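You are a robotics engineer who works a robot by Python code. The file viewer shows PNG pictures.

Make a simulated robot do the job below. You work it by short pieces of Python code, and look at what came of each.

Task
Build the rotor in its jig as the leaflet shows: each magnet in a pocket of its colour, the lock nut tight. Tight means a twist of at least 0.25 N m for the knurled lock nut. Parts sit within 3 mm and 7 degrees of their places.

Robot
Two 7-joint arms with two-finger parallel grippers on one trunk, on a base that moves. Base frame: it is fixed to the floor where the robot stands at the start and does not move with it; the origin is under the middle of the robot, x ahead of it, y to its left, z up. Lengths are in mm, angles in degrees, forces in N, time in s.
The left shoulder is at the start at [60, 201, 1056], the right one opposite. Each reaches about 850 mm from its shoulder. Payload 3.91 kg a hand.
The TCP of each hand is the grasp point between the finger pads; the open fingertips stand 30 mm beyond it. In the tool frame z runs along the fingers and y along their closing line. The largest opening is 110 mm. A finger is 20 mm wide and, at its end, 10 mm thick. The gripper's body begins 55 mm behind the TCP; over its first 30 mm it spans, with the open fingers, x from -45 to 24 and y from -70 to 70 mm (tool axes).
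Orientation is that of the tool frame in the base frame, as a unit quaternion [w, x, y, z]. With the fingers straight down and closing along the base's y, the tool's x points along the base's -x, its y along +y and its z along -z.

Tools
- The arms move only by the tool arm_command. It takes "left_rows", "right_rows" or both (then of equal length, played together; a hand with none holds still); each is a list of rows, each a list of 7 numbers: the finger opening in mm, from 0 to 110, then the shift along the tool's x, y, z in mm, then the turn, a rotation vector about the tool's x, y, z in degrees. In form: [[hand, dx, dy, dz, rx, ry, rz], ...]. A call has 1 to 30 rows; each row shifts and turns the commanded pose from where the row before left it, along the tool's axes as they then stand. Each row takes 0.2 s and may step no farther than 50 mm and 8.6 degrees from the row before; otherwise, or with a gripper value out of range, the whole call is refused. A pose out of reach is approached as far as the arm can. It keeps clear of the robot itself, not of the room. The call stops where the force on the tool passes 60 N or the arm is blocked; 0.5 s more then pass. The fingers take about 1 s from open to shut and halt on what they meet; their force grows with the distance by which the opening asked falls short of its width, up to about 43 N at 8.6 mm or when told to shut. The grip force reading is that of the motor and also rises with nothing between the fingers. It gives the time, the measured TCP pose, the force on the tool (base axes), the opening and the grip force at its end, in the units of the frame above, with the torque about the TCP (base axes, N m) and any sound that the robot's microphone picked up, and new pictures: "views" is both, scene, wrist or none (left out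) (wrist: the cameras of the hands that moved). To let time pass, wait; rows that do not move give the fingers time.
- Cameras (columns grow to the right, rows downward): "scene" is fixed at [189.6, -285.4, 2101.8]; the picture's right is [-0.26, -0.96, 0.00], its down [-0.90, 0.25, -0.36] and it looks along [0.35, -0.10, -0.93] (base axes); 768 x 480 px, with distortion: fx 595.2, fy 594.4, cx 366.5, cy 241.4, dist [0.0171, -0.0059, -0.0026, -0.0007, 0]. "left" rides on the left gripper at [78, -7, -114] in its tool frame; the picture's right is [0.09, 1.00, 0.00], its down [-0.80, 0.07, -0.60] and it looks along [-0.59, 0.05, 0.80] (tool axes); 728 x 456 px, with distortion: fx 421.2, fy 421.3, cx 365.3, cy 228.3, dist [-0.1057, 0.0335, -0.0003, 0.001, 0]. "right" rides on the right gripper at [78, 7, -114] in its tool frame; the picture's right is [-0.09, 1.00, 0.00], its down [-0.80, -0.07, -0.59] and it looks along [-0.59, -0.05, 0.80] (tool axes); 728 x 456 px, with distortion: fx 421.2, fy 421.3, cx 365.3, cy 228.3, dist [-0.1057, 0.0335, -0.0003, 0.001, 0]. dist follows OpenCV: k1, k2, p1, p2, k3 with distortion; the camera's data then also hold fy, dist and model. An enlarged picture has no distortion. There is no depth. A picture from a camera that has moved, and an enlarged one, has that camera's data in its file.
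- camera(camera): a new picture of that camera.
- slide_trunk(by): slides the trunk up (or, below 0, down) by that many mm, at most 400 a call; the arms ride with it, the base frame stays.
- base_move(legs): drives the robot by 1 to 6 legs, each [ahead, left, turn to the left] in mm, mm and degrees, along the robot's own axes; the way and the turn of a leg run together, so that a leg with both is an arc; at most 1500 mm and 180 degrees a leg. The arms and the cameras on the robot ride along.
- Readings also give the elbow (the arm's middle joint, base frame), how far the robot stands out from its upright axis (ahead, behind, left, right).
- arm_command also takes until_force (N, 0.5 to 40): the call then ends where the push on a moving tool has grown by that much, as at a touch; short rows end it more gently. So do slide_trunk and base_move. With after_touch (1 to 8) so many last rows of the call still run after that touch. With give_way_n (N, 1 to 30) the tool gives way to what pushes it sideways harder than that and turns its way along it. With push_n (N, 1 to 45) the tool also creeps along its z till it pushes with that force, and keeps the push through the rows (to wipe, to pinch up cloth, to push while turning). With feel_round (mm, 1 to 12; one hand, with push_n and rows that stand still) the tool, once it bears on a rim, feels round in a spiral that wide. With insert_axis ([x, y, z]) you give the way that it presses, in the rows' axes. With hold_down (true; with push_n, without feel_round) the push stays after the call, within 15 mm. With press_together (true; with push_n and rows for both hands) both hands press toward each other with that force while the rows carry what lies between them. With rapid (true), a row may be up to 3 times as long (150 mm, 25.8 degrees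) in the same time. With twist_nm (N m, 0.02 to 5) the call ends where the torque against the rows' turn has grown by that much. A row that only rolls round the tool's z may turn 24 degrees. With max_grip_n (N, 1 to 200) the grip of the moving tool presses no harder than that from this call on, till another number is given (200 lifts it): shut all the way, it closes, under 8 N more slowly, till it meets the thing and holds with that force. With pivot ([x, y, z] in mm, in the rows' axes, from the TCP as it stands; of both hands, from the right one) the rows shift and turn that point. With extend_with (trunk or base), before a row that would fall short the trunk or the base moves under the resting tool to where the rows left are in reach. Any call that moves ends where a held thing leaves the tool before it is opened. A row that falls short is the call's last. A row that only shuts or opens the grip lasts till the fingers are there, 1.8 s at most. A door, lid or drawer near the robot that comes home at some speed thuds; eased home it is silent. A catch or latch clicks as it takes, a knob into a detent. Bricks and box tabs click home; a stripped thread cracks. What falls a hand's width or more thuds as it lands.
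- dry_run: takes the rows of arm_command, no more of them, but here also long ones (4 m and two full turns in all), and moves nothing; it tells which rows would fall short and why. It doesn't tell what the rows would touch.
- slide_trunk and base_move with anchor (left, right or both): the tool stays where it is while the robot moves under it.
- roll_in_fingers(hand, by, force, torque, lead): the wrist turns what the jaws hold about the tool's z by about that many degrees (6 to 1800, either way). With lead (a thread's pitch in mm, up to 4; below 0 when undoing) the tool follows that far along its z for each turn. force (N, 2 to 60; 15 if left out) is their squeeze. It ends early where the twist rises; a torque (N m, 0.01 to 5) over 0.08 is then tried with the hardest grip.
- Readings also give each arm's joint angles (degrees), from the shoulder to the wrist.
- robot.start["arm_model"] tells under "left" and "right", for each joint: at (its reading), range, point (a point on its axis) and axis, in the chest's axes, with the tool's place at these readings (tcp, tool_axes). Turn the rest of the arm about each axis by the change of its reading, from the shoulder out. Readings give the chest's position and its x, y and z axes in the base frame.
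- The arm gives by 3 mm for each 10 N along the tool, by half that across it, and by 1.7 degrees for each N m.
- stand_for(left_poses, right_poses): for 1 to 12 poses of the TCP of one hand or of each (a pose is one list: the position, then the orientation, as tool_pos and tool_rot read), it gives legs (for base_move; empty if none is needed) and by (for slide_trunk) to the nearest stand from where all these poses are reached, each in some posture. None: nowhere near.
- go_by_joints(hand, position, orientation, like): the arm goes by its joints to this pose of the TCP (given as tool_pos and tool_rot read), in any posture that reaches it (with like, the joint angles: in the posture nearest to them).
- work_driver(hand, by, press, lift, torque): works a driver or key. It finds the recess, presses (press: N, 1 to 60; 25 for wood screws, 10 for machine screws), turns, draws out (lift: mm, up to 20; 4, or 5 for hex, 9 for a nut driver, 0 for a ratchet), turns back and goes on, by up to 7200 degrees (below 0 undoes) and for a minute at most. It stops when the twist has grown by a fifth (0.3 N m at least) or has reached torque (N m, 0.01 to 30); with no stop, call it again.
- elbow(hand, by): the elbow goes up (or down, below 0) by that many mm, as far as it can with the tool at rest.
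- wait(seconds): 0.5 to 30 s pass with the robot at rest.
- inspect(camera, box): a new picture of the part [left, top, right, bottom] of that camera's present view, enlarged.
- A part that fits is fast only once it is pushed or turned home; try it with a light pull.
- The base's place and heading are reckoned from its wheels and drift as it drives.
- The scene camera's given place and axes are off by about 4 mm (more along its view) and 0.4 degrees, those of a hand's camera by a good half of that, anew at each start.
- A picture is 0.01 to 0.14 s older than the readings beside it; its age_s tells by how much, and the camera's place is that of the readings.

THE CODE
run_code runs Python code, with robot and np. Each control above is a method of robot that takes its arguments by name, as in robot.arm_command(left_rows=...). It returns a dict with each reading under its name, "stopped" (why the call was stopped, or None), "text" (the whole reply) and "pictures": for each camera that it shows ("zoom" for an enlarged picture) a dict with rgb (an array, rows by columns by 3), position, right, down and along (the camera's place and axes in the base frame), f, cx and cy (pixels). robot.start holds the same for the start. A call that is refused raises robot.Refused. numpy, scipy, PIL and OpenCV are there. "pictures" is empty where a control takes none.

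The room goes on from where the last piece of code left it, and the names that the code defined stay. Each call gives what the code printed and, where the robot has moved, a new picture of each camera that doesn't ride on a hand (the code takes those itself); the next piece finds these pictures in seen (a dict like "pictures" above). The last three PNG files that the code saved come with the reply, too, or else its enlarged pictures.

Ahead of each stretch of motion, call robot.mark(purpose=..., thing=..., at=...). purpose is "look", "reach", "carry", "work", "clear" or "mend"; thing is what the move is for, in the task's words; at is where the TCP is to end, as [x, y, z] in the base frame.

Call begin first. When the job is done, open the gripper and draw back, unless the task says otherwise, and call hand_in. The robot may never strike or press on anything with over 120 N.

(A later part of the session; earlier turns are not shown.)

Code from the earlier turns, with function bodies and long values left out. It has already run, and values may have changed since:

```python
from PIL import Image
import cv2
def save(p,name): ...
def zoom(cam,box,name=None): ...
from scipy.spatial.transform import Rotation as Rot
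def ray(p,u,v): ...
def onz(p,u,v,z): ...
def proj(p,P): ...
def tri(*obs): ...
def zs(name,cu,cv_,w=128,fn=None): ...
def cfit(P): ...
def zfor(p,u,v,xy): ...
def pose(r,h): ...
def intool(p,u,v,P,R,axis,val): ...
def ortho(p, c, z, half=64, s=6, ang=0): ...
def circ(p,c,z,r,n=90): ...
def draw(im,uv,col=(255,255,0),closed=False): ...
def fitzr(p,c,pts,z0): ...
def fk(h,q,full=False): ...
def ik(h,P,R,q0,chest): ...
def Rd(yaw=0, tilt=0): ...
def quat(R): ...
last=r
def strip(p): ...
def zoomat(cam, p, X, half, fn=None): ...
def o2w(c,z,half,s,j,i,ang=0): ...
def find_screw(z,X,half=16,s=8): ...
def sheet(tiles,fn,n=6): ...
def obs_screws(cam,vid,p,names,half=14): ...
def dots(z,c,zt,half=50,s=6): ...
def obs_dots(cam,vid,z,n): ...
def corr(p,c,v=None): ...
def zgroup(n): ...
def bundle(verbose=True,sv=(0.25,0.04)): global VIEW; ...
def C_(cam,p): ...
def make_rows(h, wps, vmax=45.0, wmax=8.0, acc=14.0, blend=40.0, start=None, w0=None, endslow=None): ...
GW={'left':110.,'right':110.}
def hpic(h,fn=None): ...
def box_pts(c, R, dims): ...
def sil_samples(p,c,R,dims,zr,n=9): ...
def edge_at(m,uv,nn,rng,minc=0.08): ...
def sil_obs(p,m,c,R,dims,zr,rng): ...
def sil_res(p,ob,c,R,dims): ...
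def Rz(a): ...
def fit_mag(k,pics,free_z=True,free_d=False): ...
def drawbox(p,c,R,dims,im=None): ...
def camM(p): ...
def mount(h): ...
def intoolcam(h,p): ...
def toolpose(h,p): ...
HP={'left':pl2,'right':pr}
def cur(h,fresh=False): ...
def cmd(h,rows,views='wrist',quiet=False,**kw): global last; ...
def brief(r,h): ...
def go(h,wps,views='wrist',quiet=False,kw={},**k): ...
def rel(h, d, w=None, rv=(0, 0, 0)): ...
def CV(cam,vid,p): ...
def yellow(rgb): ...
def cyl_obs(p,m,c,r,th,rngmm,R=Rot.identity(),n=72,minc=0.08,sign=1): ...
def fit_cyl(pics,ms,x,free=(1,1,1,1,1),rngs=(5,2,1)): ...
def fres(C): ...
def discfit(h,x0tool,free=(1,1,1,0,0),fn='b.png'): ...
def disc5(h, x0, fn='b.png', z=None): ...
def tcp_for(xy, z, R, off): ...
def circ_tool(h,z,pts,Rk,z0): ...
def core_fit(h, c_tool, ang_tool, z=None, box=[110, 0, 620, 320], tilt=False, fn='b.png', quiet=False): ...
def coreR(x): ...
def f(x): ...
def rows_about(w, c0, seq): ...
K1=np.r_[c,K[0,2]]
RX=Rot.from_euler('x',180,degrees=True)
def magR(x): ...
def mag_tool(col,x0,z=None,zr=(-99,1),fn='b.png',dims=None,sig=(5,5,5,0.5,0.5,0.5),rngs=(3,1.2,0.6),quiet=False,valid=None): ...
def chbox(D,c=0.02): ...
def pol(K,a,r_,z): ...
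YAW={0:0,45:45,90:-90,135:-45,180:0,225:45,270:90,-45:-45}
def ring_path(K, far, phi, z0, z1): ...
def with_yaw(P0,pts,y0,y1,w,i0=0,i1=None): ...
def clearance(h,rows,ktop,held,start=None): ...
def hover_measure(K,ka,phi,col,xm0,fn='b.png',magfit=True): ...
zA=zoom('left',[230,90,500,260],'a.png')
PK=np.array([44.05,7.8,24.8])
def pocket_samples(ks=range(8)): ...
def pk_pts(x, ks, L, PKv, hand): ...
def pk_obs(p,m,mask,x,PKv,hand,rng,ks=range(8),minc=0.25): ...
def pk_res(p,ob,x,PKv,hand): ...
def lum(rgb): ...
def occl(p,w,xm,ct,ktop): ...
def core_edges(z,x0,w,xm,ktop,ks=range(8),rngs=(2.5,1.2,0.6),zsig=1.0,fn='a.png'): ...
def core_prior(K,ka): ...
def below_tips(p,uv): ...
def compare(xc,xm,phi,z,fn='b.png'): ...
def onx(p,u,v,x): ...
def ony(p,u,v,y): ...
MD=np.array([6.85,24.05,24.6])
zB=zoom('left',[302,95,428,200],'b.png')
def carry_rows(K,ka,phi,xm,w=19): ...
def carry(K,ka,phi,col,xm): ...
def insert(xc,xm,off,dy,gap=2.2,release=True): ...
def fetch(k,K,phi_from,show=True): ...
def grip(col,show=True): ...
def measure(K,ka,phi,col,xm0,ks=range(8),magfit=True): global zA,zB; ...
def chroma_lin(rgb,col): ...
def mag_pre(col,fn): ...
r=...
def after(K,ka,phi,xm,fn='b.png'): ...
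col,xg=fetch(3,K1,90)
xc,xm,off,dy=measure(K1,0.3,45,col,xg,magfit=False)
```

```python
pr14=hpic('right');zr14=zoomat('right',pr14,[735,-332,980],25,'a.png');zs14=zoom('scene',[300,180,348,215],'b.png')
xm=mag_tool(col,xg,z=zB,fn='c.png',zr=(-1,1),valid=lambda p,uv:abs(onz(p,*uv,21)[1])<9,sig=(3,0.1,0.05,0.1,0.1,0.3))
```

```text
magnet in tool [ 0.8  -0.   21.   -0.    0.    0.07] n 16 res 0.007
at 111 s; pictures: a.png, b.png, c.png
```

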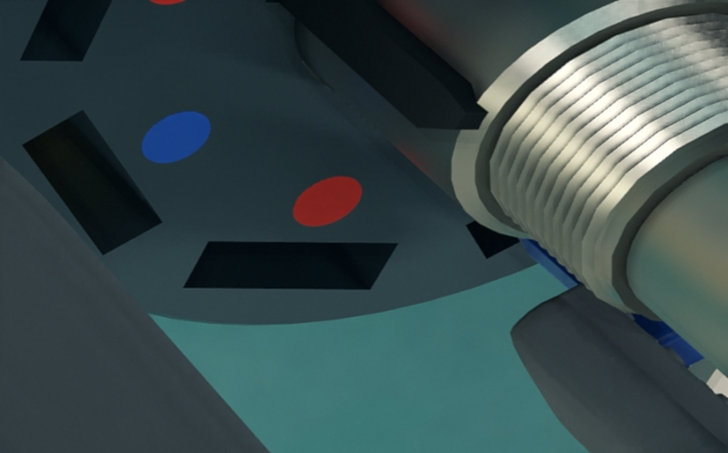

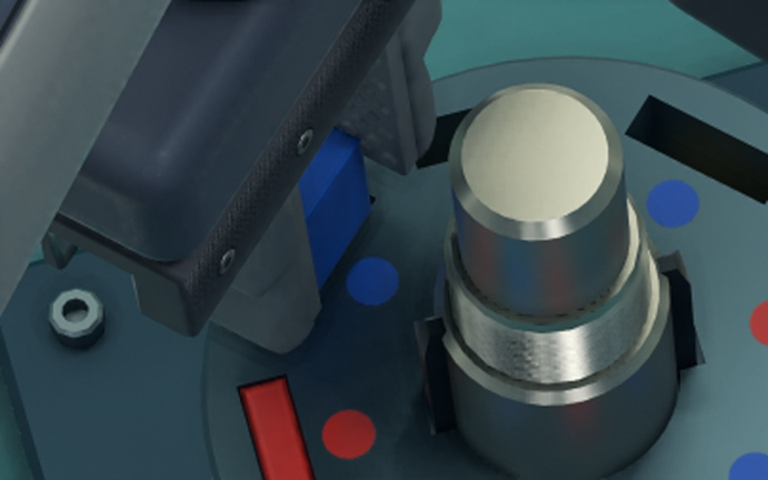

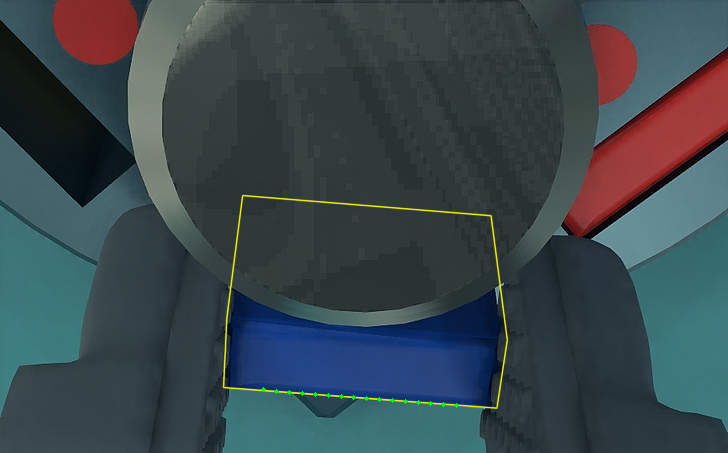

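```python
def tool2world(xc,K,ka):
    Rc=Rot.from_rotvec(np.radians([xc[4],xc[5],0]))*Rz(xc[3])*RX   # core frame (z up) in the tool frame
    Rw=Rz(ka)*Rc.inv();return K-Rw.apply(xc[:3]),Rw
Pw,Rw=tool2world(xc,K1,0.3);print(Pw)
p=C_('scene',zs14);im=drawbox(p,Pw+Rw.apply(xm[:3]),Rw*magR(xm),MD)
for k in range(8):draw(im,proj(p,pk_pts(np.r_[K1,0.3,0,0],np.full(4,k),np.array([[.5,.5],[.5,-.5],[-.5,-.5],[-.5,.5]]),PK,1)),(0,255,255),True)
Image.fromarray(cv2.resize(im[100:340,200:584],None,fx=2,fy=2,interpolation=cv2.INTER_CUBIC)).save('a.png')
p=CV('right',12,zr14);im=drawbox(p,Pw+Rw.apply(xm[:3]),Rw*magR(xm),MD)
for k in range(8):draw(im,proj(p,pk_pts(np.r_[K1,0.3,0,0],np.full(4,k),np.array([[.5,.5],[.5,-.5],[-.5,-.5],[-.5,.5]]),PK,1)),(0,255,255),True)
Image.fromarray(cv2.resize(im[180:420,344:728],None,fx=2,fy=2,interpolation=cv2.INTER_CUBIC)).save('b.png')
```

```text
[ 730.7  -331.22 1017.66]
at 111 s; pictures: a.png, b.png
```

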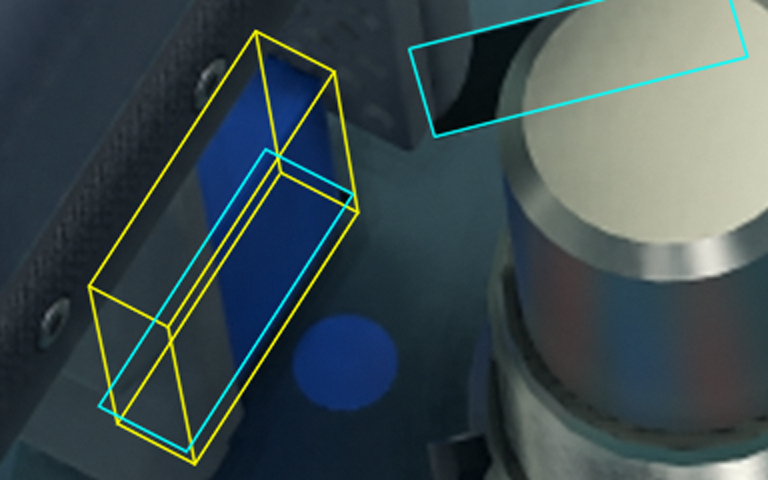

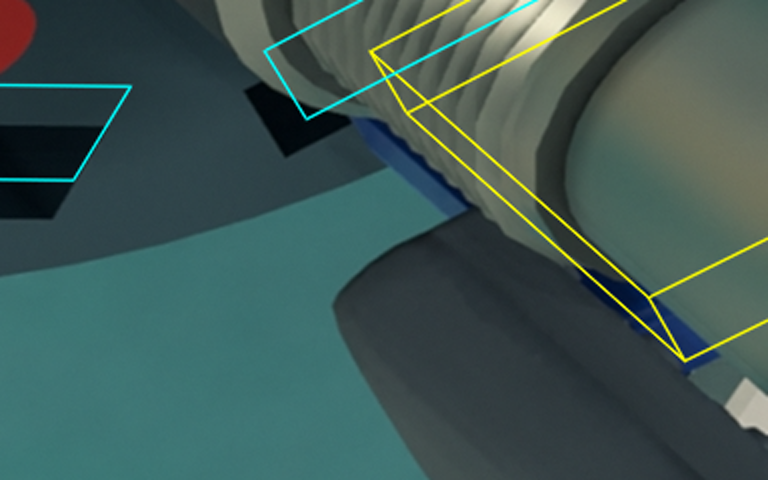

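```python
xm=np.array([-1.05,0,24.1,0,0,0.07]);off,dy=compare(xc,xm,45,zB,None)
r=cmd('left',[[19,float(off[0]*0.5),float(off[1]*0.5),0.3,0,0,float(dy)],[19,float(off[0]*0.4),float(off[1]*0.4),0.7,0,0,0]])
xc,xm,off,dy=measure(K1,0.3,45,col,xm,magfit=False)
x_=mag_tool(col,xm,z=zB,fn=None,zr=(-1,1),valid=lambda p,uv:abs(onz(p,*uv,21)[1])<9,sig=(3,0.1,0.05,0.1,0.1,0.3))
```

```text
pocket [-2.65 -3.07 51.77] magnet bottom [-1.05  0.   48.7 ] offset [-1.6  -3.07  3.07] dyaw -0.22
t=112.2 left P=[ 734.   -331.95 1015.99] (read [-0.8   0.85 -0.69]) yaw=45.30 z=[ 0.44 -0.19] F=[0.6, -0.5, -0.4] T=[0.02, 0.03, 0.02] w=23.3 g=17.4 stop=None
core in tool [  42.47   -0.24   48.88 -135.16   -0.45    0.18] prior diff [-0.81 -0.05 -1.07 -0.17] sd [0.05 0.04 0.09 0.06] n 111 res 0.013
pocket [-1.58 -0.12 49.02] magnet bottom [-1.05  0.   48.7 ] offset [-0.53 -0.12  0.32] dyaw -0.23
magnet in tool [-1.05 -0.   24.1  -0.   -0.    0.15] n 16 res 0.01
at 112 s; pictures: scene, a.png, b.png
```

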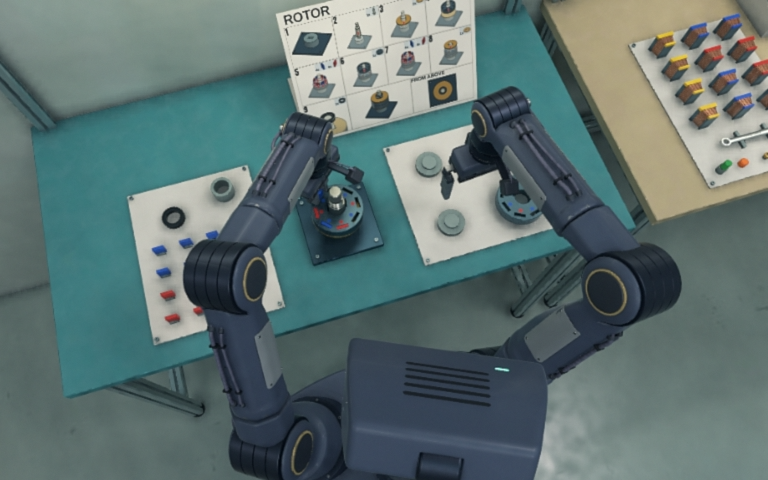

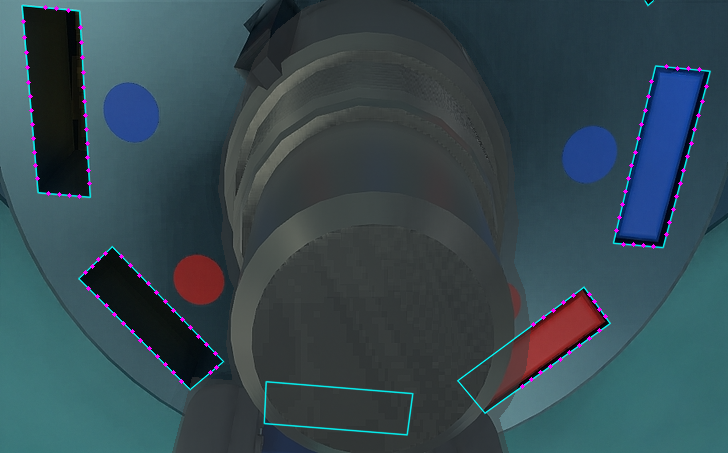

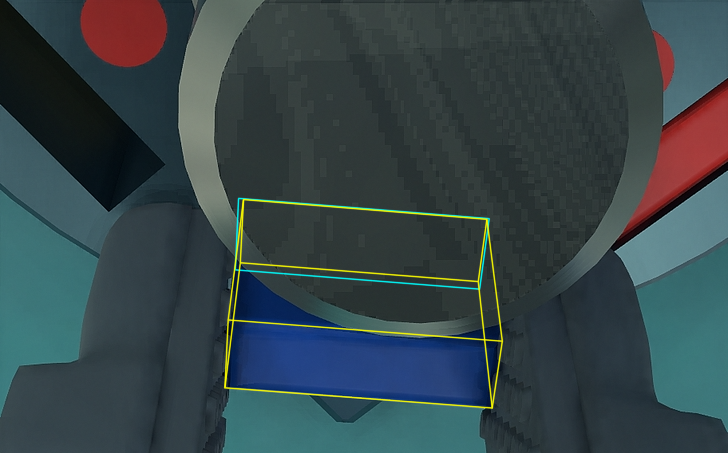

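```python
def insert(xc,xm,off,dy,gap=2.5,release=True,gain=0.85,w=19):
    h=off[2];tot=xm[2]+MD[2]+h-30-gap;a=min(max(h-3.5,0.),3)
    rest=tot-a-5
    rows=[[w,float(off[0]*gain),float(off[1]*gain),float(a),0,0,float(dy)],[w,0,0,2.5,0,0,0],[w,0,0,2.5,0,0,0]]+[[w,0,0,float(rest/3),0,0,0]]*3
    r=cmd('left',rows,until_force=9,views='wrist')
    if r['stopped'] or not release:return r
    robot.mark(purpose='clear',thing='magnet',at=[float(round(a)) for a in cur('left')[0]])
    return cmd('left',[[34,0,0,0,0,0,0]])
r=insert(xc,xm,off,dy)
after(K1,0.3,45,xm);zs14=zoom('scene',[300,180,364,235],'a.png')
```

```text
t=114.4 left P=[ 736.16 -331.75  998.76] (read [-1.36 -0.55  0.14]) yaw=45.71 z=[ 0.33 -0.22] F=[-0.5, -1.1, -1.1] T=[-0.05, 0.04, -0.06] w=23.3 g=17.3 stop=None
t=115.2 left P=[ 734.81 -330.11 1000.29] (read [ 0.19 -1.49 -0.69]) yaw=45.80 z=[ 0.1  -0.18] F=[0.3, -0.5, -1.0] T=[0.01, -0.03, 0.01] w=34.0 g=0.0 stop=None
core in tool [  44.5     0.07   33.2  -134.7    -0.22   -0.05] prior diff [-0.47  0.86 -1.24 -0.19] sd [0.05 0.04 0.09 0.06] n 100 res 0.014
after release: pocket - magnet place [ 1.5  -0.16] tip gap 3.157377795089417
at 115 s; pictures: scene, b.png, a.png
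```

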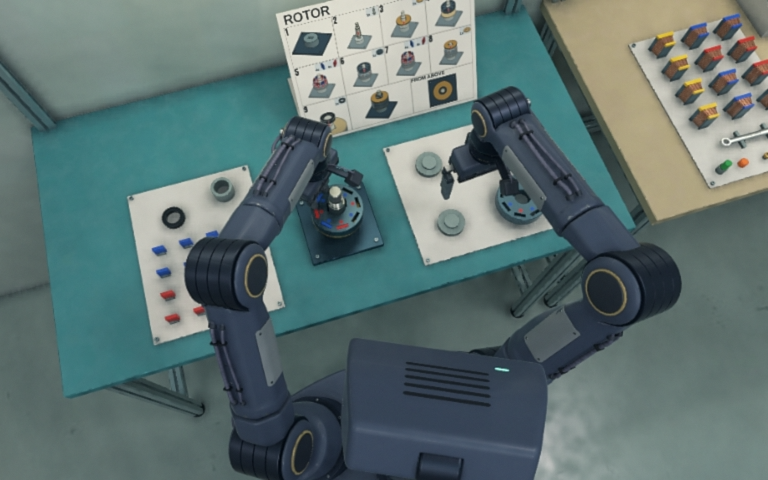

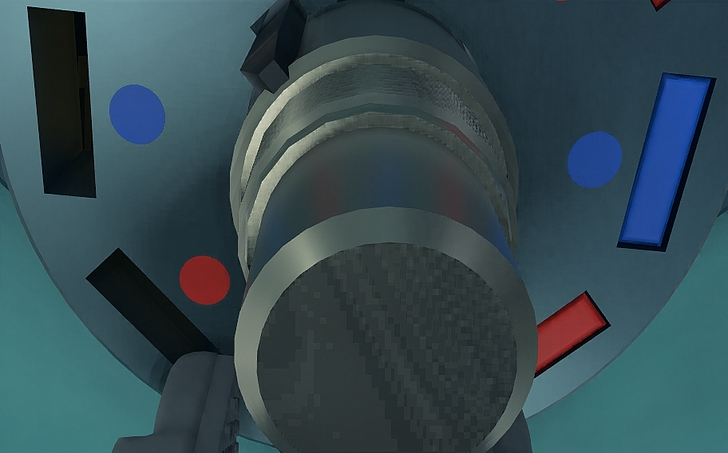

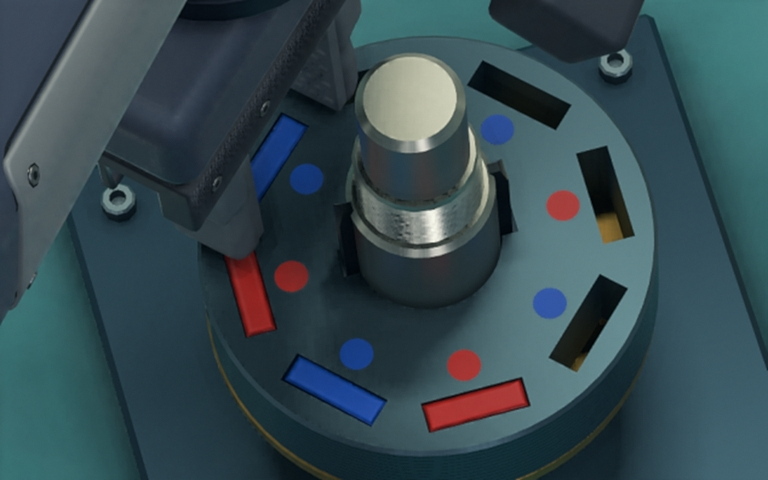

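```python
WG=15
def grip(col,show=True):
    xm=mag_pre(col,'c.png' if show else None)
    assert abs(xm[0])<3.5 and abs(xm[1])<4.5 and abs(xm[2]-21)<4,xm
    dz=float(np.clip(xm[2]-20.5,-1,2)) if abs(xm[2]-20.5)>1 else 0.
    r=cmd('left',[[29,0,float(xm[1]+0.1),dz,0,0,0],[WG,0,0,0,0,0,0]]);assert not r['stopped'] and 21<r['left_width']<24.5
    xg=mag_tool(col,[xm[0],0,xm[2]-dz,0,0,0],zr=(-15,1),fn=None,sig=(5,1,0.05,0.1,0.1,0.3),valid=below_tips)
    return col,xg
def carry(K,ka,phi,col,xm):
    rows,T=carry_rows(K,ka,phi,xm,WG);cl=clearance('left',rows,K[2],True);assert cl[0]>6 and cl[1]>1.,cl
    robot.mark(purpose='carry',thing=('blue' if col=='b' else 'red')+' magnet',at=[float(round(a)) for a in T-[0,0,18]])
    r=cmd('left',rows);assert not r['stopped']
def top_edge(col,xm):return mag_tool(col,xm,z=zB,fn=None,zr=(-1,1),valid=lambda p,uv:abs(onz(p,*uv,21)[1])<9,sig=(3,0.1,0.05,0.1,0.1,0.3))
col,xg=fetch(10,K1,45)
carry(K1,0.3,0,col,xg)
xc,xm,off,dy=measure(K1,0.3,0,col,xg,magfit=False);x_=top_edge(col,xg)
```

```text
t=118.2 left P=[640.38 -94.96 930.27] (read [-0.08  0.26  1.63]) yaw=1.14 z=[0.11 0.1 ] F=[0.0, 0.9, 0.5] T=[-0.03, -0.02, -0.01] w=34.0 g=0.1 stop=None
magnet in tool [ 1.55 -0.12 19.93 -0.01  0.03 -0.02] n 36 res 0.02
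t=120.0 left P=[640.55 -94.7  930.71] (read [-0.15  0.3   1.69]) yaw=1.13 z=[0.15 0.03] F=[0.4, 0.2, 0.4] T=[0.0, -0.01, 0.03] w=22.7 g=42.4 stop=None
magnet in tool [ 1.39 -0.   19.93  0.   -0.   -0.01] n 16 res 0.012
t=123.0 left P=[ 751.06 -364.64 1016.46] (read [-1.56 -0.46  1.44]) yaw=0.33 z=[0.1  0.21] F=[0.3, -0.2, 0.2] T=[-0.03, 0.02, 0.01] w=22.7 g=42.1 stop=None
core in tool [  45.95    2.41   50.44 -180.07    0.22    0.12] prior diff [-1.11  0.69 -0.04 -0.11] sd [0.05 0.04 0.1  0.06] n 106 res 0.013
pocket [ 1.9   2.46 50.53] magnet bottom [ 1.39 -0.   44.53] offset [0.51 2.46 6.  ] dyaw -0.06
magnet in tool [ 1.34 -0.   19.93  0.01 -0.   -0.17] n 16 res 0.014
at 123 s; pictures: scene, c.png, a.png, b.png
```

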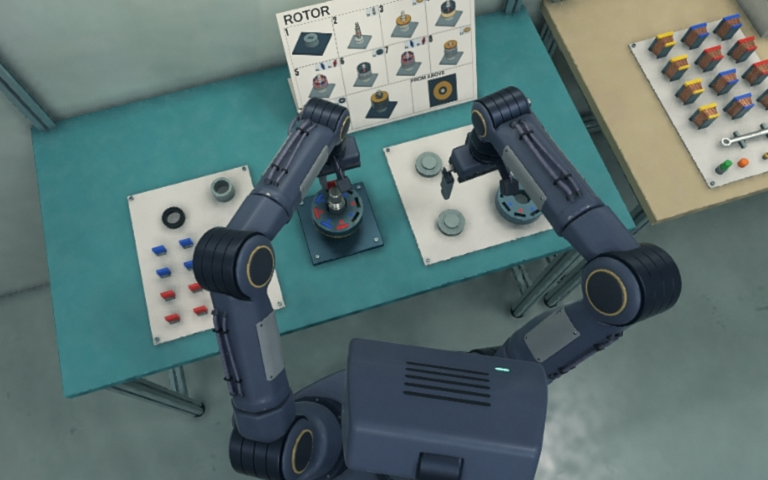

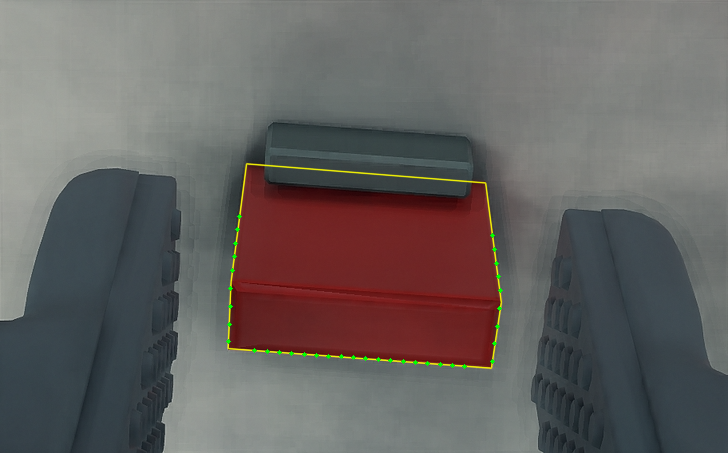

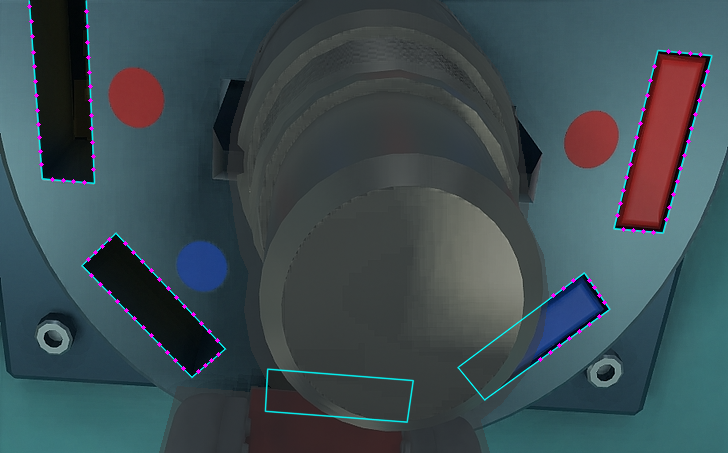

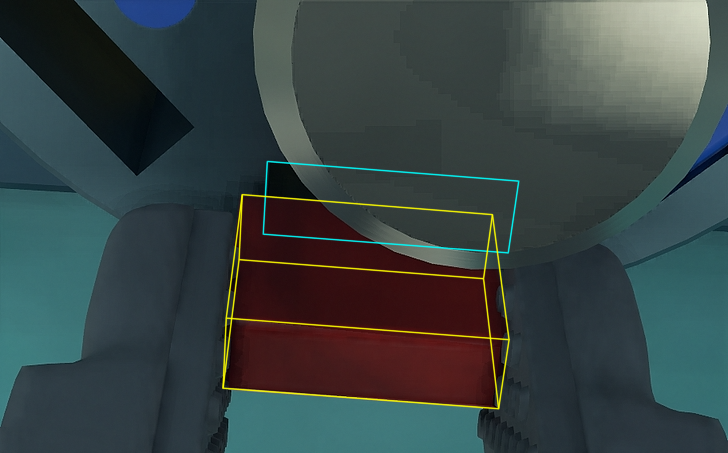

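```python
def place(K,ka,phi,col,xc,xm,off,dy):
    if np.hypot(*off[:2])>1.1:
        d=max(off[2]-3.2,0)
        r=cmd('left',[[WG,float(off[0]*0.55),float(off[1]*0.55),float(d*0.4),0,0,float(dy)],[WG,float(off[0]*0.35),float(off[1]*0.35),float(d*0.6),0,0,0]],quiet=True)
        xc,xm,off,dy=measure(K,ka,phi,col,xm,magfit=False)
    r=insert(xc,xm,off,dy,w=WG)
    if r['stopped']:return False
    after(K,ka,phi,xm);return True
ok=place(K1,0.3,0,col,xc,xm,off,dy)
zr14=zoom('right',[600,100,728,260],'a.png')
```

```text
core in tool [  45.9    -0.27   46.44 -180.07    0.18    0.14] prior diff [ 0.06  1.52 -0.63 -0.1 ] sd [0.05 0.04 0.09 0.06] n 109 res 0.013
pocket [ 1.85 -0.21 46.56] magnet bottom [ 1.39 -0.   44.53] offset [ 0.46 -0.21  2.02] dyaw -0.06
t=125.4 left P=[ 749.27 -363.07  999.27] (read [-2.37  0.87  1.23]) yaw=0.37 z=[0.11 0.22] F=[1.8, 0.0, 0.6] T=[0.04, -0.01, -0.02] w=22.7 g=42.4 stop=None
t=126.2 left P=[ 750.33 -363.3  1000.16] (read [-2.43  0.2  -0.96]) yaw=0.34 z=[0.24 0.27] F=[0.2, 0.8, 1.2] T=[-0.04, 0.03, 0.03] w=34.0 g=0.0 stop=None
core in tool [  45.12    0.93   33.02 -180.11    0.28    0.25] prior diff [-1.27  0.54 -1.04 -0.15] sd [0.05 0.04 0.09 0.06] n 99 res 0.013
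after release: pocket - magnet place [-0.32  1.02] tip gap 3.2136697667427754
at 126 s; pictures: scene, b.png, a.png
```

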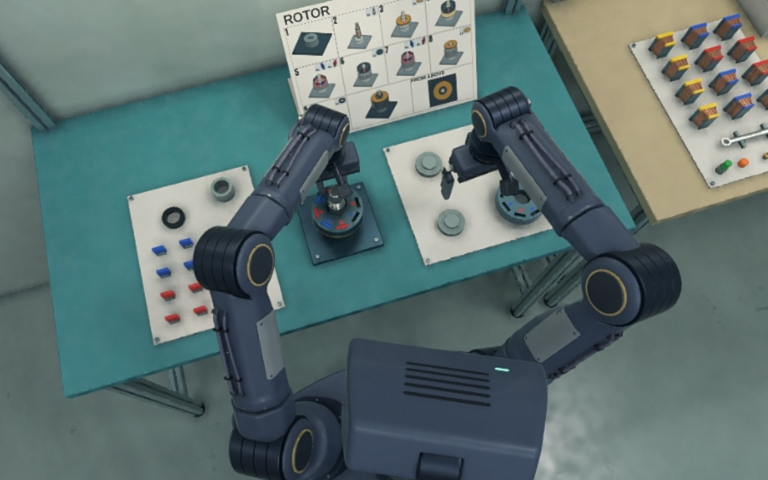

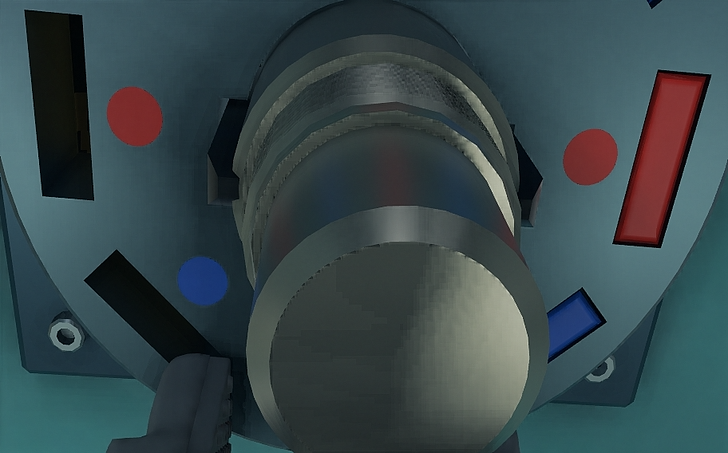

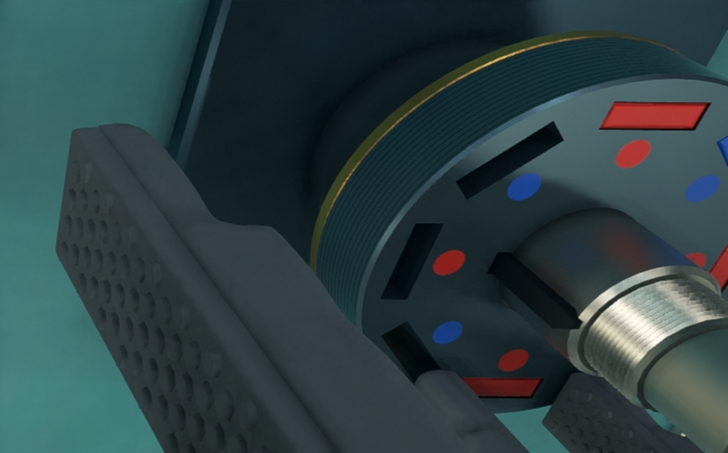

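```python
def do(k,phi_from,K,ka,phi,hidden):
    global col,xg,xc,xm,off,dy
    col,xg=fetch(k,K,phi_from,show=False)
    assert (col=='r')==(phi%90==0)
    carry(K,ka,phi,col,xg)
    xc,xm,off,dy=measure(K,ka,phi,col,xg,magfit=False);x_=top_edge(col,xg)
    assert abs(x_[0]-xg[0])<0.35,'magnet moved in the grip'
    if not hidden:
        xf=mag_tool(col,xg,z=zB,fn=None,valid=below_tips,sig=(3,1,0.15,0.2,0.1,0.3));xm=xf;off,dy=compare(xc,xm,phi,zB)
    assert np.hypot(*off[:2])<5.5 and off[2]>1 and abs(dy)<1.5
    return place(K,ka,phi,col,xc,xm,off,dy)
ok=do(2,0,K1,0.3,-45,True)
zr14=zoom('right',[600,100,728,260],'a.png')
```

```text
t=129.8 left P=[739.84 -91.86 928.13] (read [-0.94 -1.34  0.97]) yaw=1.66 z=[-0.02 -0.31] F=[-0.5, 0.1, 0.0] T=[0.0, 0.03, -0.02] w=34.0 g=0.1 stop=None
magnet in tool [-3.55  0.35 18.66 -0.22  0.04  0.39] n 38 res 0.02
Traceback (most recent call last):
  File "code95", line 13, in <module>
    ok=do(2,0,K1,0.3,-45,True)
  File "code95", line 4, in do
    col,xg=fetch(k,K,phi_from,show=False)
           ~~~~~^^^^^^^^^^^^^^^^^^^^^^^^^
  File "code83", line 14, in fetch
    return grip(col,show)
  File "code93", line 5, in grip
    assert abs(xm[0])<3.5 and abs(xm[1])<4.5 and abs(xm[2]-21)<4,xm
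           ^^^^^^^^^^^^^^^^^^^^^^^^^^^^^^^^^^^^^^^^^^^^^^^^^^^^^
AssertionError: [-3.55  0.35 18.66 -0.22  0.04  0.39]
at 130 s; pictures: scene, 385_zoom.png
```

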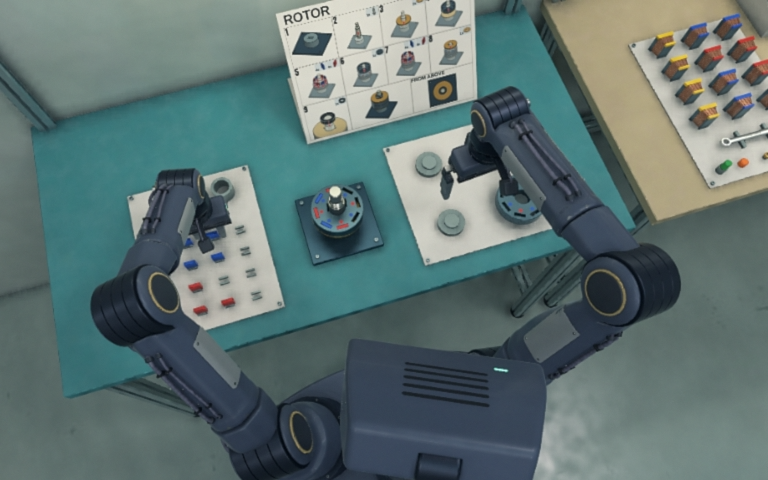

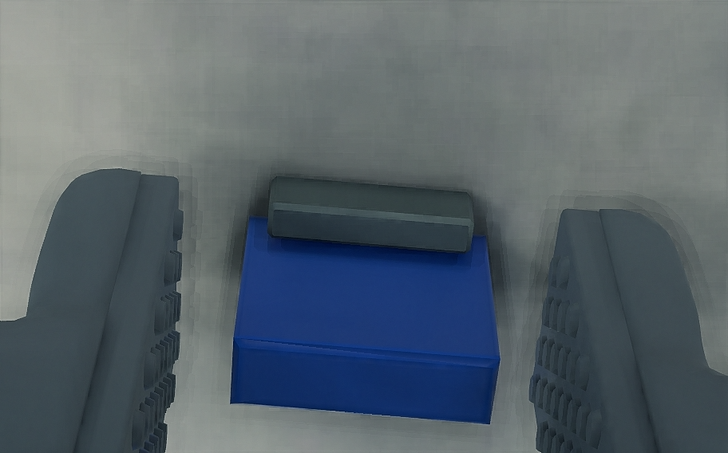

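```python
EST={}
def meas(h,r=None):
    P,R=toolpose(h,HP[h] if HP.get(h) is not None else hpic(h));P2,R2=pose(last,h)
    return (P+P2)/2,R*Rot.from_rotvec(0.4*(R.inv()*R2).as_rotvec())
def cur(h,fresh=False):
    if h not in EST:EST[h]=[*meas(h),1]
    return EST[h][0].copy(),EST[h][1]
def cmd(h,rows,views='wrist',quiet=False,**kw):
    global last
    P,R=cur(h);n=EST[h][2]
    for i in range(0,len(rows),30):
        part=rows[i:i+30];r=robot.arm_command(**{h+'_rows':part},views=views if i+30>=len(rows) else 'none',**kw);last=r;GW[h]=part[-1][0]
        if r['stopped']:break
    HP['left']=HP['right']=None
    if h in r['pictures']:HP[h]=r['pictures'][h]
    Pm,Rm=meas(h)
    if r['stopped'] or 'push_n' in kw or 'give_way_n' in kw:EST[h]=[Pm,Rm,1]
    else:
        for row in rows:P=P+R.apply(row[1:4]);R=R*Rot.from_rotvec(np.radians(row[4:]))
        moved=sum(np.linalg.norm(row[1:4]) for row in rows);g=max(1/(n+1),0.2 if moved<60 else 0.35)
        EST[h]=[P+g*(Pm-P),R*Rot.from_rotvec(max(1/(n+1),0.15)*(R.inv()*Rm).as_rotvec()),n+1]
        if not quiet:print('   measured - commanded',Pm-P)
    if not quiet or r['stopped']:brief(r,h)
    return r
def core_prior(K,ka):
    P,R=meas('left');ct=R.inv().apply(K-P);v=R.inv().apply([np.cos(np.radians(ka)),np.sin(np.radians(ka)),0]);up=R.inv().apply([0,0,-1])
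    return np.r_[ct,np.degrees(np.arctan2(v[1],v[0])),-np.degrees(up[1]),np.degrees(up[0])]
def grip(col,show=True):
    xm=mag_pre(col,'c.png' if show else None)
    assert abs(xm[0])<4.5 and abs(xm[1])<4.5 and 17.5<xm[2]<25,xm
    dz=float(xm[2]-21) if xm[2]>22.3 else 0.
    rows=[[WG,0,0,0,0,0,0]]
    if abs(xm[1])>1 or dz:rows=[[29,0,float(xm[1]+0.1),dz,0,0,0]]+rows
    r=cmd('left',rows);assert not r['stopped'] and 21<r['left_width']<24.5
    xg=mag_tool(col,[xm[0],0,xm[2]-dz,0,0,0],zr=(-23.5,1),fn='c.png',sig=(5,1,0.5,0.1,0.1,0.3),valid=below_tips)
    return col,xg
def finish(K,ka,phi,hidden):
    global xc,xm,off,dy
    assert (col=='r')==(phi%90==0)
    carry(K,ka,phi,col,xg)
    xc,xm,off,dy=measure(K,ka,phi,col,xg,magfit=False);x_=top_edge(col,xg)
    assert abs(x_[0]-xg[0])<0.35,'magnet moved in the grip'
    if not hidden:
        xm=mag_tool(col,xg,z=zB,fn=None,valid=below_tips,sig=(3,1,0.15,0.2,0.1,0.3));off,dy=compare(xc,xm,phi,zB)
    assert np.hypot(*off[:2])<5.5 and off[2]>1 and abs(dy)<1.5
    return place(K,ka,phi,col,xc,xm,off,dy)
def do(k,phi_from,K,ka,phi,hidden):
    global col,xg
    col,xg=fetch(k,K,phi_from,show=False);return finish(K,ka,phi,hidden)
col,xg=grip('b')
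ok=finish(K1,0.3,-45,True)
zr14=zoom('right',[600,100,728,260],'a.png')
```

```text
magnet in tool [-3.56  0.35 18.66 -0.22  0.04  0.38] n 38 res 0.019
   measured - commanded [-0.01  0.14  0.36]
t=130.6 left P=[739.82 -91.68 928.45] (read [-0.92 -1.42  1.05]) yaw=1.66 z=[-0.07 -0.32] F=[0.1, 0.3, 0.5] T=[0.03, -0.01, 0.01] w=22.7 g=34.7 stop=None
magnet not found
Traceback (most recent call last):
  File "code96", line 52, in <module>
    ok=finish(K1,0.3,-45,True)
  File "code96", line 41, in finish
    carry(K,ka,phi,col,xg)
    ~~~~~^^^^^^^^^^^^^^^^^
  File "code93", line 11, in carry
    rows,T=carry_rows(K,ka,phi,xm,WG);cl=clearance('left',rows,K[2],True);assert cl[0]>6 and cl[1]>1.,cl
           ~~~~~~~~~~^^^^^^^^^^^^^^^^
  File "code81", line 15, in carry_rows
    P,R=cur('left');y1=YAW[phi]+ka;R1=Rd(y1);zh=K[2]+5+MD[2]+xm[2]
                                                             ~~^^^
TypeError: 'NoneType' object is not subscriptable
at 131 s; pictures: scene, c.png
```

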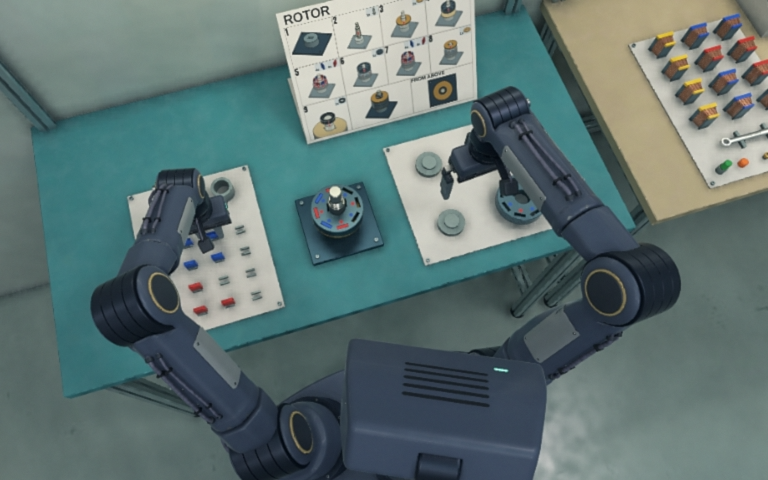

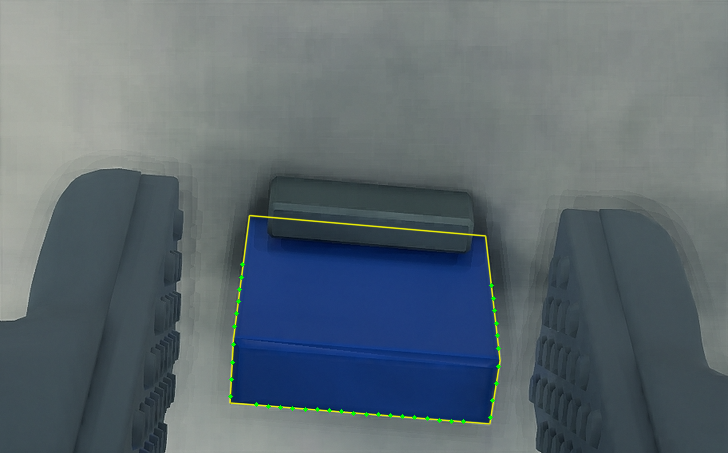

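```python
_mag_tool=mag_tool
def mag_tool(col,x0,z=None,**k):
    if z is None:z=zoom('left',[302,110,428,216])
    return _mag_tool(col,x0,z=z,**k)
def measure(K,ka,phi,col,xm0,ks=range(8),magfit=False):
    global zA,zB
    x0=core_prior(K,ka);pp=C_('left',intoolcam('left',HP['left']));a=np.radians(np.arange(0,360,15));uv=proj(pp,x0[:3]+52*np.c_[np.cos(a),np.sin(a),0*a])
    zA=zoom('left',[float(max(uv[:,0].min(),0)),float(max(uv[:,1].min(),0)),float(min(uv[:,0].max(),728)),float(min(uv[:,1].max(),275))])
    zB=zoom('left',[302,108,428,216])
    xc=core_edges(zA,x0,23,xm0,K[2],ks)
    off,dy=compare(xc,xm0,phi,zB);return xc,xm0,off,dy
xg=mag_tool('b',[-3.56,0,18.66,0,0,0],zr=(-23.5,1),fn='c.png',sig=(5,1,0.5,0.1,0.1,0.3),valid=below_tips)
ok=finish(K1,0.3,-45,True)
zr14=zoom('right',[600,100,728,260],'a.png')
```

```text
magnet in tool [-3.4  -0.   18.66 -0.01 -0.    0.21] n 16 res 0.016
   measured - commanded [-0.43 -0.21  0.83]
t=134.5 left P=[ 733.19 -392.13 1014.99] (read [-1.29  0.63  0.01]) yaw=-44.92 z=[0.08 0.22] F=[-0.9, -1.0, -0.4] T=[0.01, -0.05, -0.02] w=22.7 g=34.5 stop=None
core in tool [ 40.17   0.14  48.64 134.74   0.15  -0.08] prior diff [-0.22 -0.06 -0.53 -0.09] sd [0.05 0.04 0.09 0.06] n 110 res 0.015
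pocket [-3.88  0.34 48.58] magnet bottom [-3.4   0.   43.26] offset [-0.47  0.33  5.32] dyaw -0.47
magnet in tool [-3.41 -0.   18.66 -0.02 -0.    0.33] n 16 res 0.022
   measured - commanded [-0.16  0.47  1.17]
t=136.0 left P=[ 733.29 -391.14  998.9 ] (read [-0.29 -0.26  1.3 ]) yaw=-44.47 z=[-0.17  0.37] F=[-0.3, 1.6, 0.0] T=[0.04, 0.04, 0.01] w=22.7 g=35.4 stop=None
   measured - commanded [-0.91  0.04  0.56]
t=136.8 left P=[ 732.92 -392.16  999.16] (read [-1.12  1.16  0.14]) yaw=-44.39 z=[-0.34 -0.13] F=[-0.4, 0.9, 0.0] T=[0.01, 0.01, -0.01] w=33.7 g=0.1 stop=None
core in tool [ 41.47   1.    32.91 135.18  -0.31  -0.12] prior diff [ 1.35  0.16 -0.5  -0.16] sd [0.05 0.04 0.08 0.06] n 100 res 0.012
after release: pocket - magnet place [0.82 0.86] tip gap 2.8224140801955855
at 137 s; pictures: scene, c.png, b.png, a.png
```

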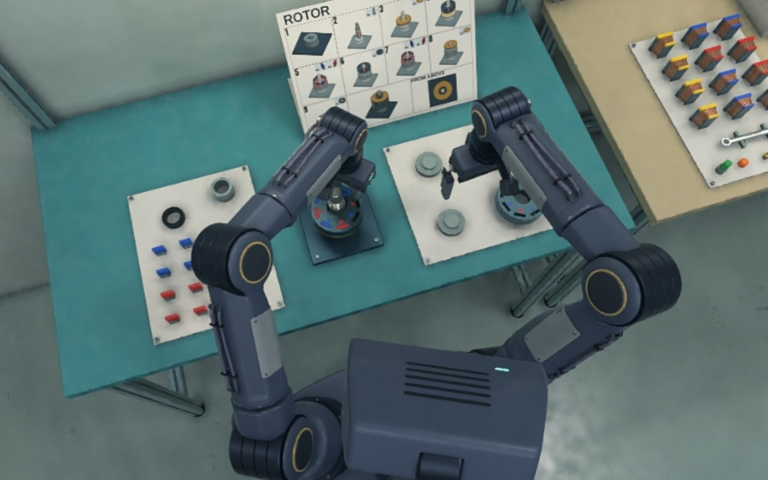

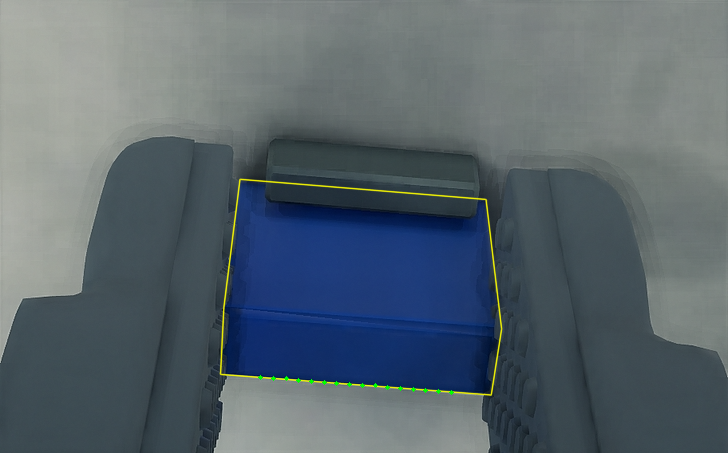

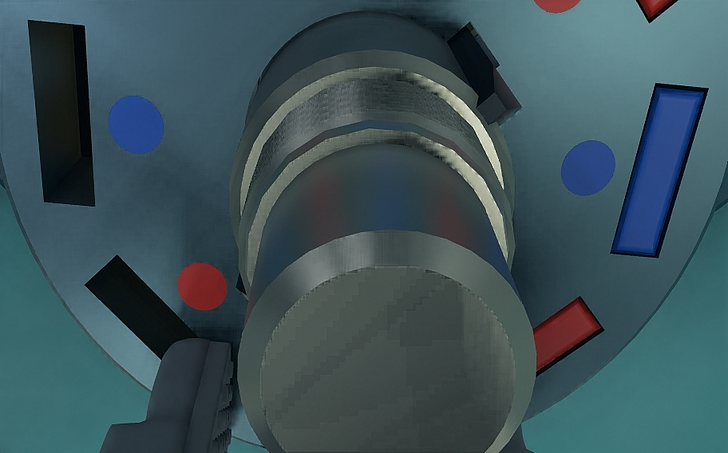

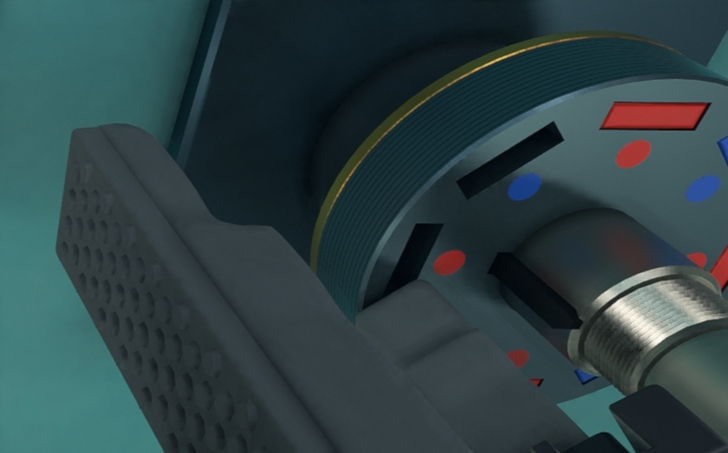

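```python
YAW[270]=-90
ok=do(14,-45,K1,0.3,270,True)
zr14=zoom('right',[600,100,728,260],'a.png')
```

```text
measured - commanded [ 1.66  0.03 -0.1 ]
t=140.9 left P=[588.98 -97.12 931.51] (read [-0.98  0.02  0.79]) yaw=1.07 z=[ 0.16 -0.09] F=[0.8, 0.3, 0.6] T=[-0.02, 0.01, -0.02] w=33.7 g=0.1 stop=None
magnet in tool [ 1.13  0.49 21.77 -0.08  0.04 -0.08] n 36 res 0.014
   measured - commanded [ 0.43 -0.16  0.17]
t=141.7 left P=[587.89 -97.67 932.07] (read [-0.09  0.77  0.13]) yaw=1.41 z=[-0.01 -0.15] F=[-0.6, -0.6, 1.2] T=[0.0, -0.01, -0.03] w=23.0 g=34.6 stop=None
magnet in tool [ 0.94 -0.05 21.61 -0.01  0.    0.4 ] n 22 res 0.017
   measured - commanded [-0.84 -0.61 -0.72]
t=146.2 left P=[ 703.25 -408.42 1016.69] (read [ 0.45 -0.38 -0.59]) yaw=-89.91 z=[-0.18  0.14] F=[0.1, -0.7, 0.0] T=[0.01, -0.02, 0.0] w=23.0 g=34.5 stop=None
core in tool [46.76  0.82 50.7  89.68 -0.19 -0.09] prior diff [ 1.27 -0.    0.13 -0.08] sd [0.05 0.04 0.1  0.06] n 108 res 0.013
pocket [ 2.71  1.07 50.63] magnet bottom [ 0.94 -0.05 46.21] offset [1.77 1.12 4.42] dyaw -0.73
magnet in tool [ 0.89 -0.05 21.61 -0.01  0.    0.38] n 16 res 0.008
core in tool [44.21  0.41 49.9  90.72 -0.24 -0.15] prior diff [ 0.21  0.39 -0.78 -0.05] sd [0.05 0.04 0.1  0.06] n 108 res 0.014
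pocket [ 0.17 -0.14 49.78] magnet bottom [ 0.94 -0.05 46.21] offset [-0.77 -0.09  3.57] dyaw 0.31
   measured - commanded [ 0.12 -0.91  0.55]
t=148.5 left P=[ 704.64 -408.55  999.65] (read [ 0.86  0.55 -1.15]) yaw=-89.47 z=[0.11 0.19] F=[-0.2, 0.3, 0.3] T=[0.03, -0.03, -0.01] w=23.0 g=34.4 stop=None
   measured - commanded [-0.18 -1.36  0.35]
t=149.5 left P=[ 705.68 -408.62  998.97] (read [-1.78 -0.58  0.03]) yaw=-89.39 z=[0.08 0.1 ] F=[-0.1, -0.1, 0.4] T=[0.02, 0.05, 0.01] w=33.9 g=0.0 stop=None
core in tool [46.43 -0.29 32.89 90.16  0.09 -0.15] prior diff [ 0.62  0.02 -0.31 -0.1 ] sd [0.05 0.04 0.09 0.07] n 98 res 0.013
after release: pocket - magnet place [ 1.44 -0.36] tip gap 2.775095133585637
at 150 s; pictures: scene, c.png, b.png, a.png
```

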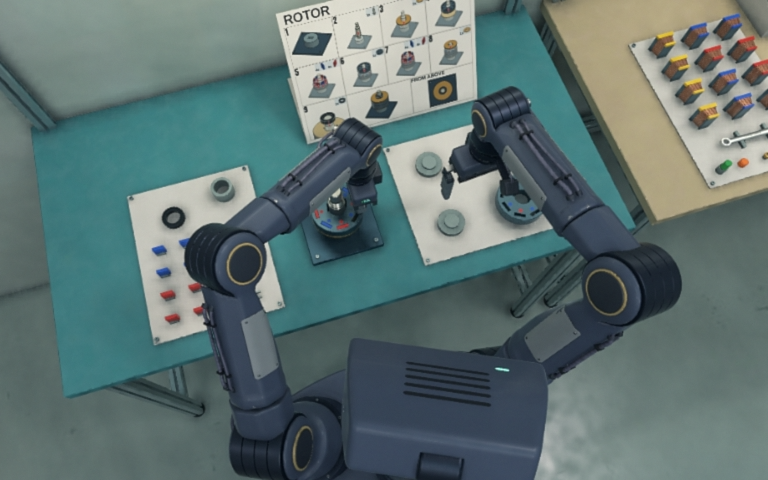

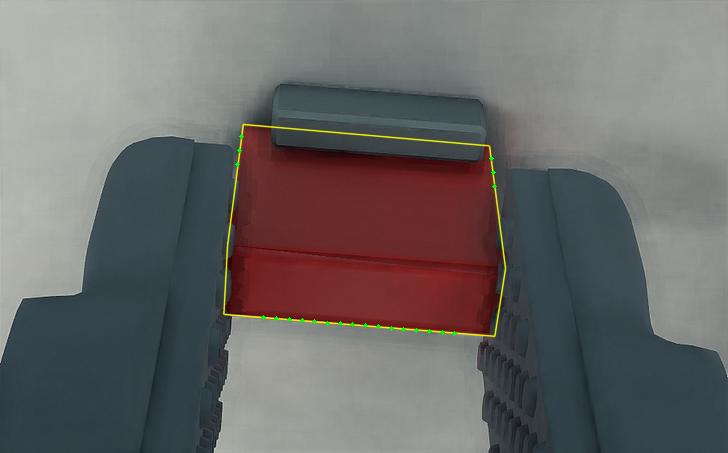

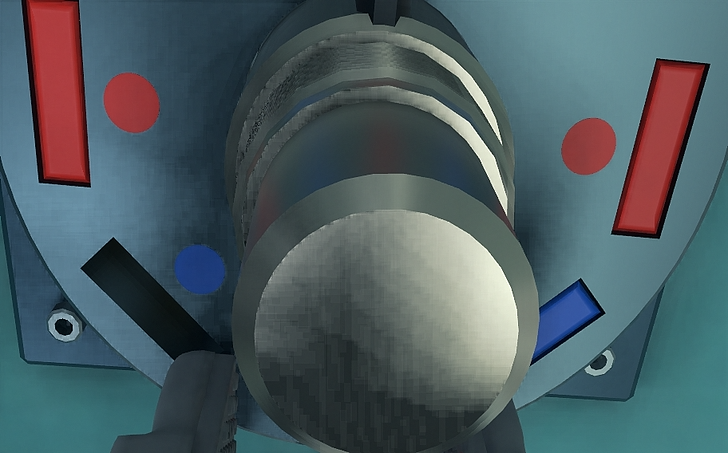

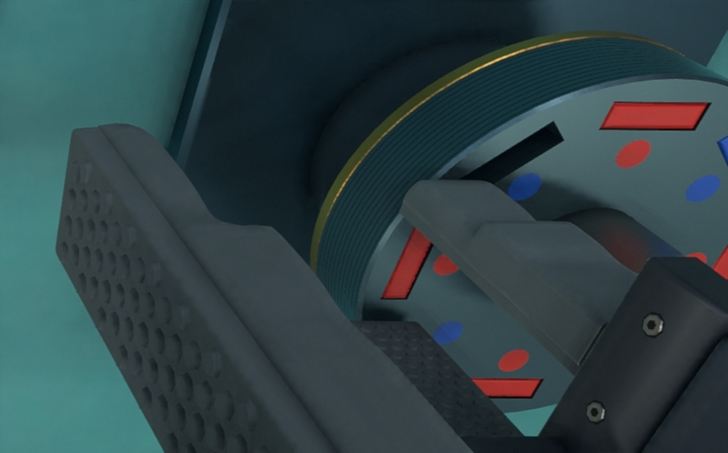

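```python
ok=do(6,270,K1,0.3,225,False)
zr14=zoom('right',[600,100,728,260],'a.png')
```

```text
measured - commanded [ 0.52  1.31 -1.04]
t=153.9 left P=[692.   -93.64 930.62] (read [-1.3   0.94  0.68]) yaw=1.46 z=[ 0.1  -0.12] F=[0.3, 0.7, 0.1] T=[0.02, 0.0, -0.03] w=33.9 g=0.0 stop=None
magnet in tool [-0.23 -0.22 19.99 -0.13  0.04  0.17] n 36 res 0.014
   measured - commanded [ 0.53 -1.51 -0.45]
t=155.4 left P=[692.18 -95.76 930.88] (read [-1.28  0.46  0.62]) yaw=1.33 z=[ 0.08 -0.19] F=[-0.2, 0.6, 2.0] T=[0.01, -0.02, -0.02] w=22.7 g=42.8 stop=None
magnet in tool [ 0.72 -0.08 20.06 -0.01 -0.    0.35] n 20 res 0.013
   measured - commanded [-0.55 -0.35 -0.19]
t=158.8 left P=[ 673.89 -394.22 1014.55] (read [-1.69  0.12  1.65]) yaw=45.35 z=[-0.34 -0.05] F=[-0.3, -0.4, -1.1] T=[0.03, 0.01, -0.03] w=22.7 g=42.4 stop=None
core in tool [ -44.28   -0.28   48.6  -134.95    0.23   -0.27] prior diff [-0.07  0.11 -0.66 -0.02] sd [0.15 0.06 0.33 0.12] n 50 res 0.01
pocket [-0.23 -0.24 48.8 ] magnet bottom [ 0.72 -0.08 44.66] offset [-0.94 -0.16  4.15] dyaw -0.30
magnet in tool [ 0.72 -0.08 20.06 -0.02 -0.    0.45] n 16 res 0.02
magnet in tool [ 0.74 -0.09 20.03 -0.02  0.16  0.37] n 37 res 0.018
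pocket [-0.23 -0.24 48.8 ] magnet bottom [ 0.81 -0.08 44.63] offset [-1.04 -0.16  4.17] dyaw -0.32
   measured - commanded [0.07 0.02 0.71]
t=160.4 left P=[ 674.36 -393.27 1000.42] (read [-0.36 -0.23 -1.02]) yaw=45.47 z=[-0.24  0.03] F=[-1.0, 1.1, 0.5] T=[-0.02, 0.01, -0.01] w=22.7 g=42.8 stop=None
   measured - commanded [-0.37  1.05  0.44]
t=161.8 left P=[ 673.51 -391.7   998.65] (read [ 0.49 -1.3   2.25]) yaw=45.77 z=[-0.16  0.08] F=[-0.2, -0.6, 0.7] T=[0.01, -0.04, 0.05] w=33.7 g=0.0 stop=None
core in tool [ -42.63   -0.86   33.13 -134.66    0.12   -0.07] prior diff [-0.42  0.41 -0.68 -0.03] sd [0.38 0.2  0.74 0.24] n 32 res 0.013
after release: pocket - magnet place [ 0.67 -0.5 ] tip gap 3.1883462598031755
at 162 s; pictures: scene, c.png, b.png, a.png
```

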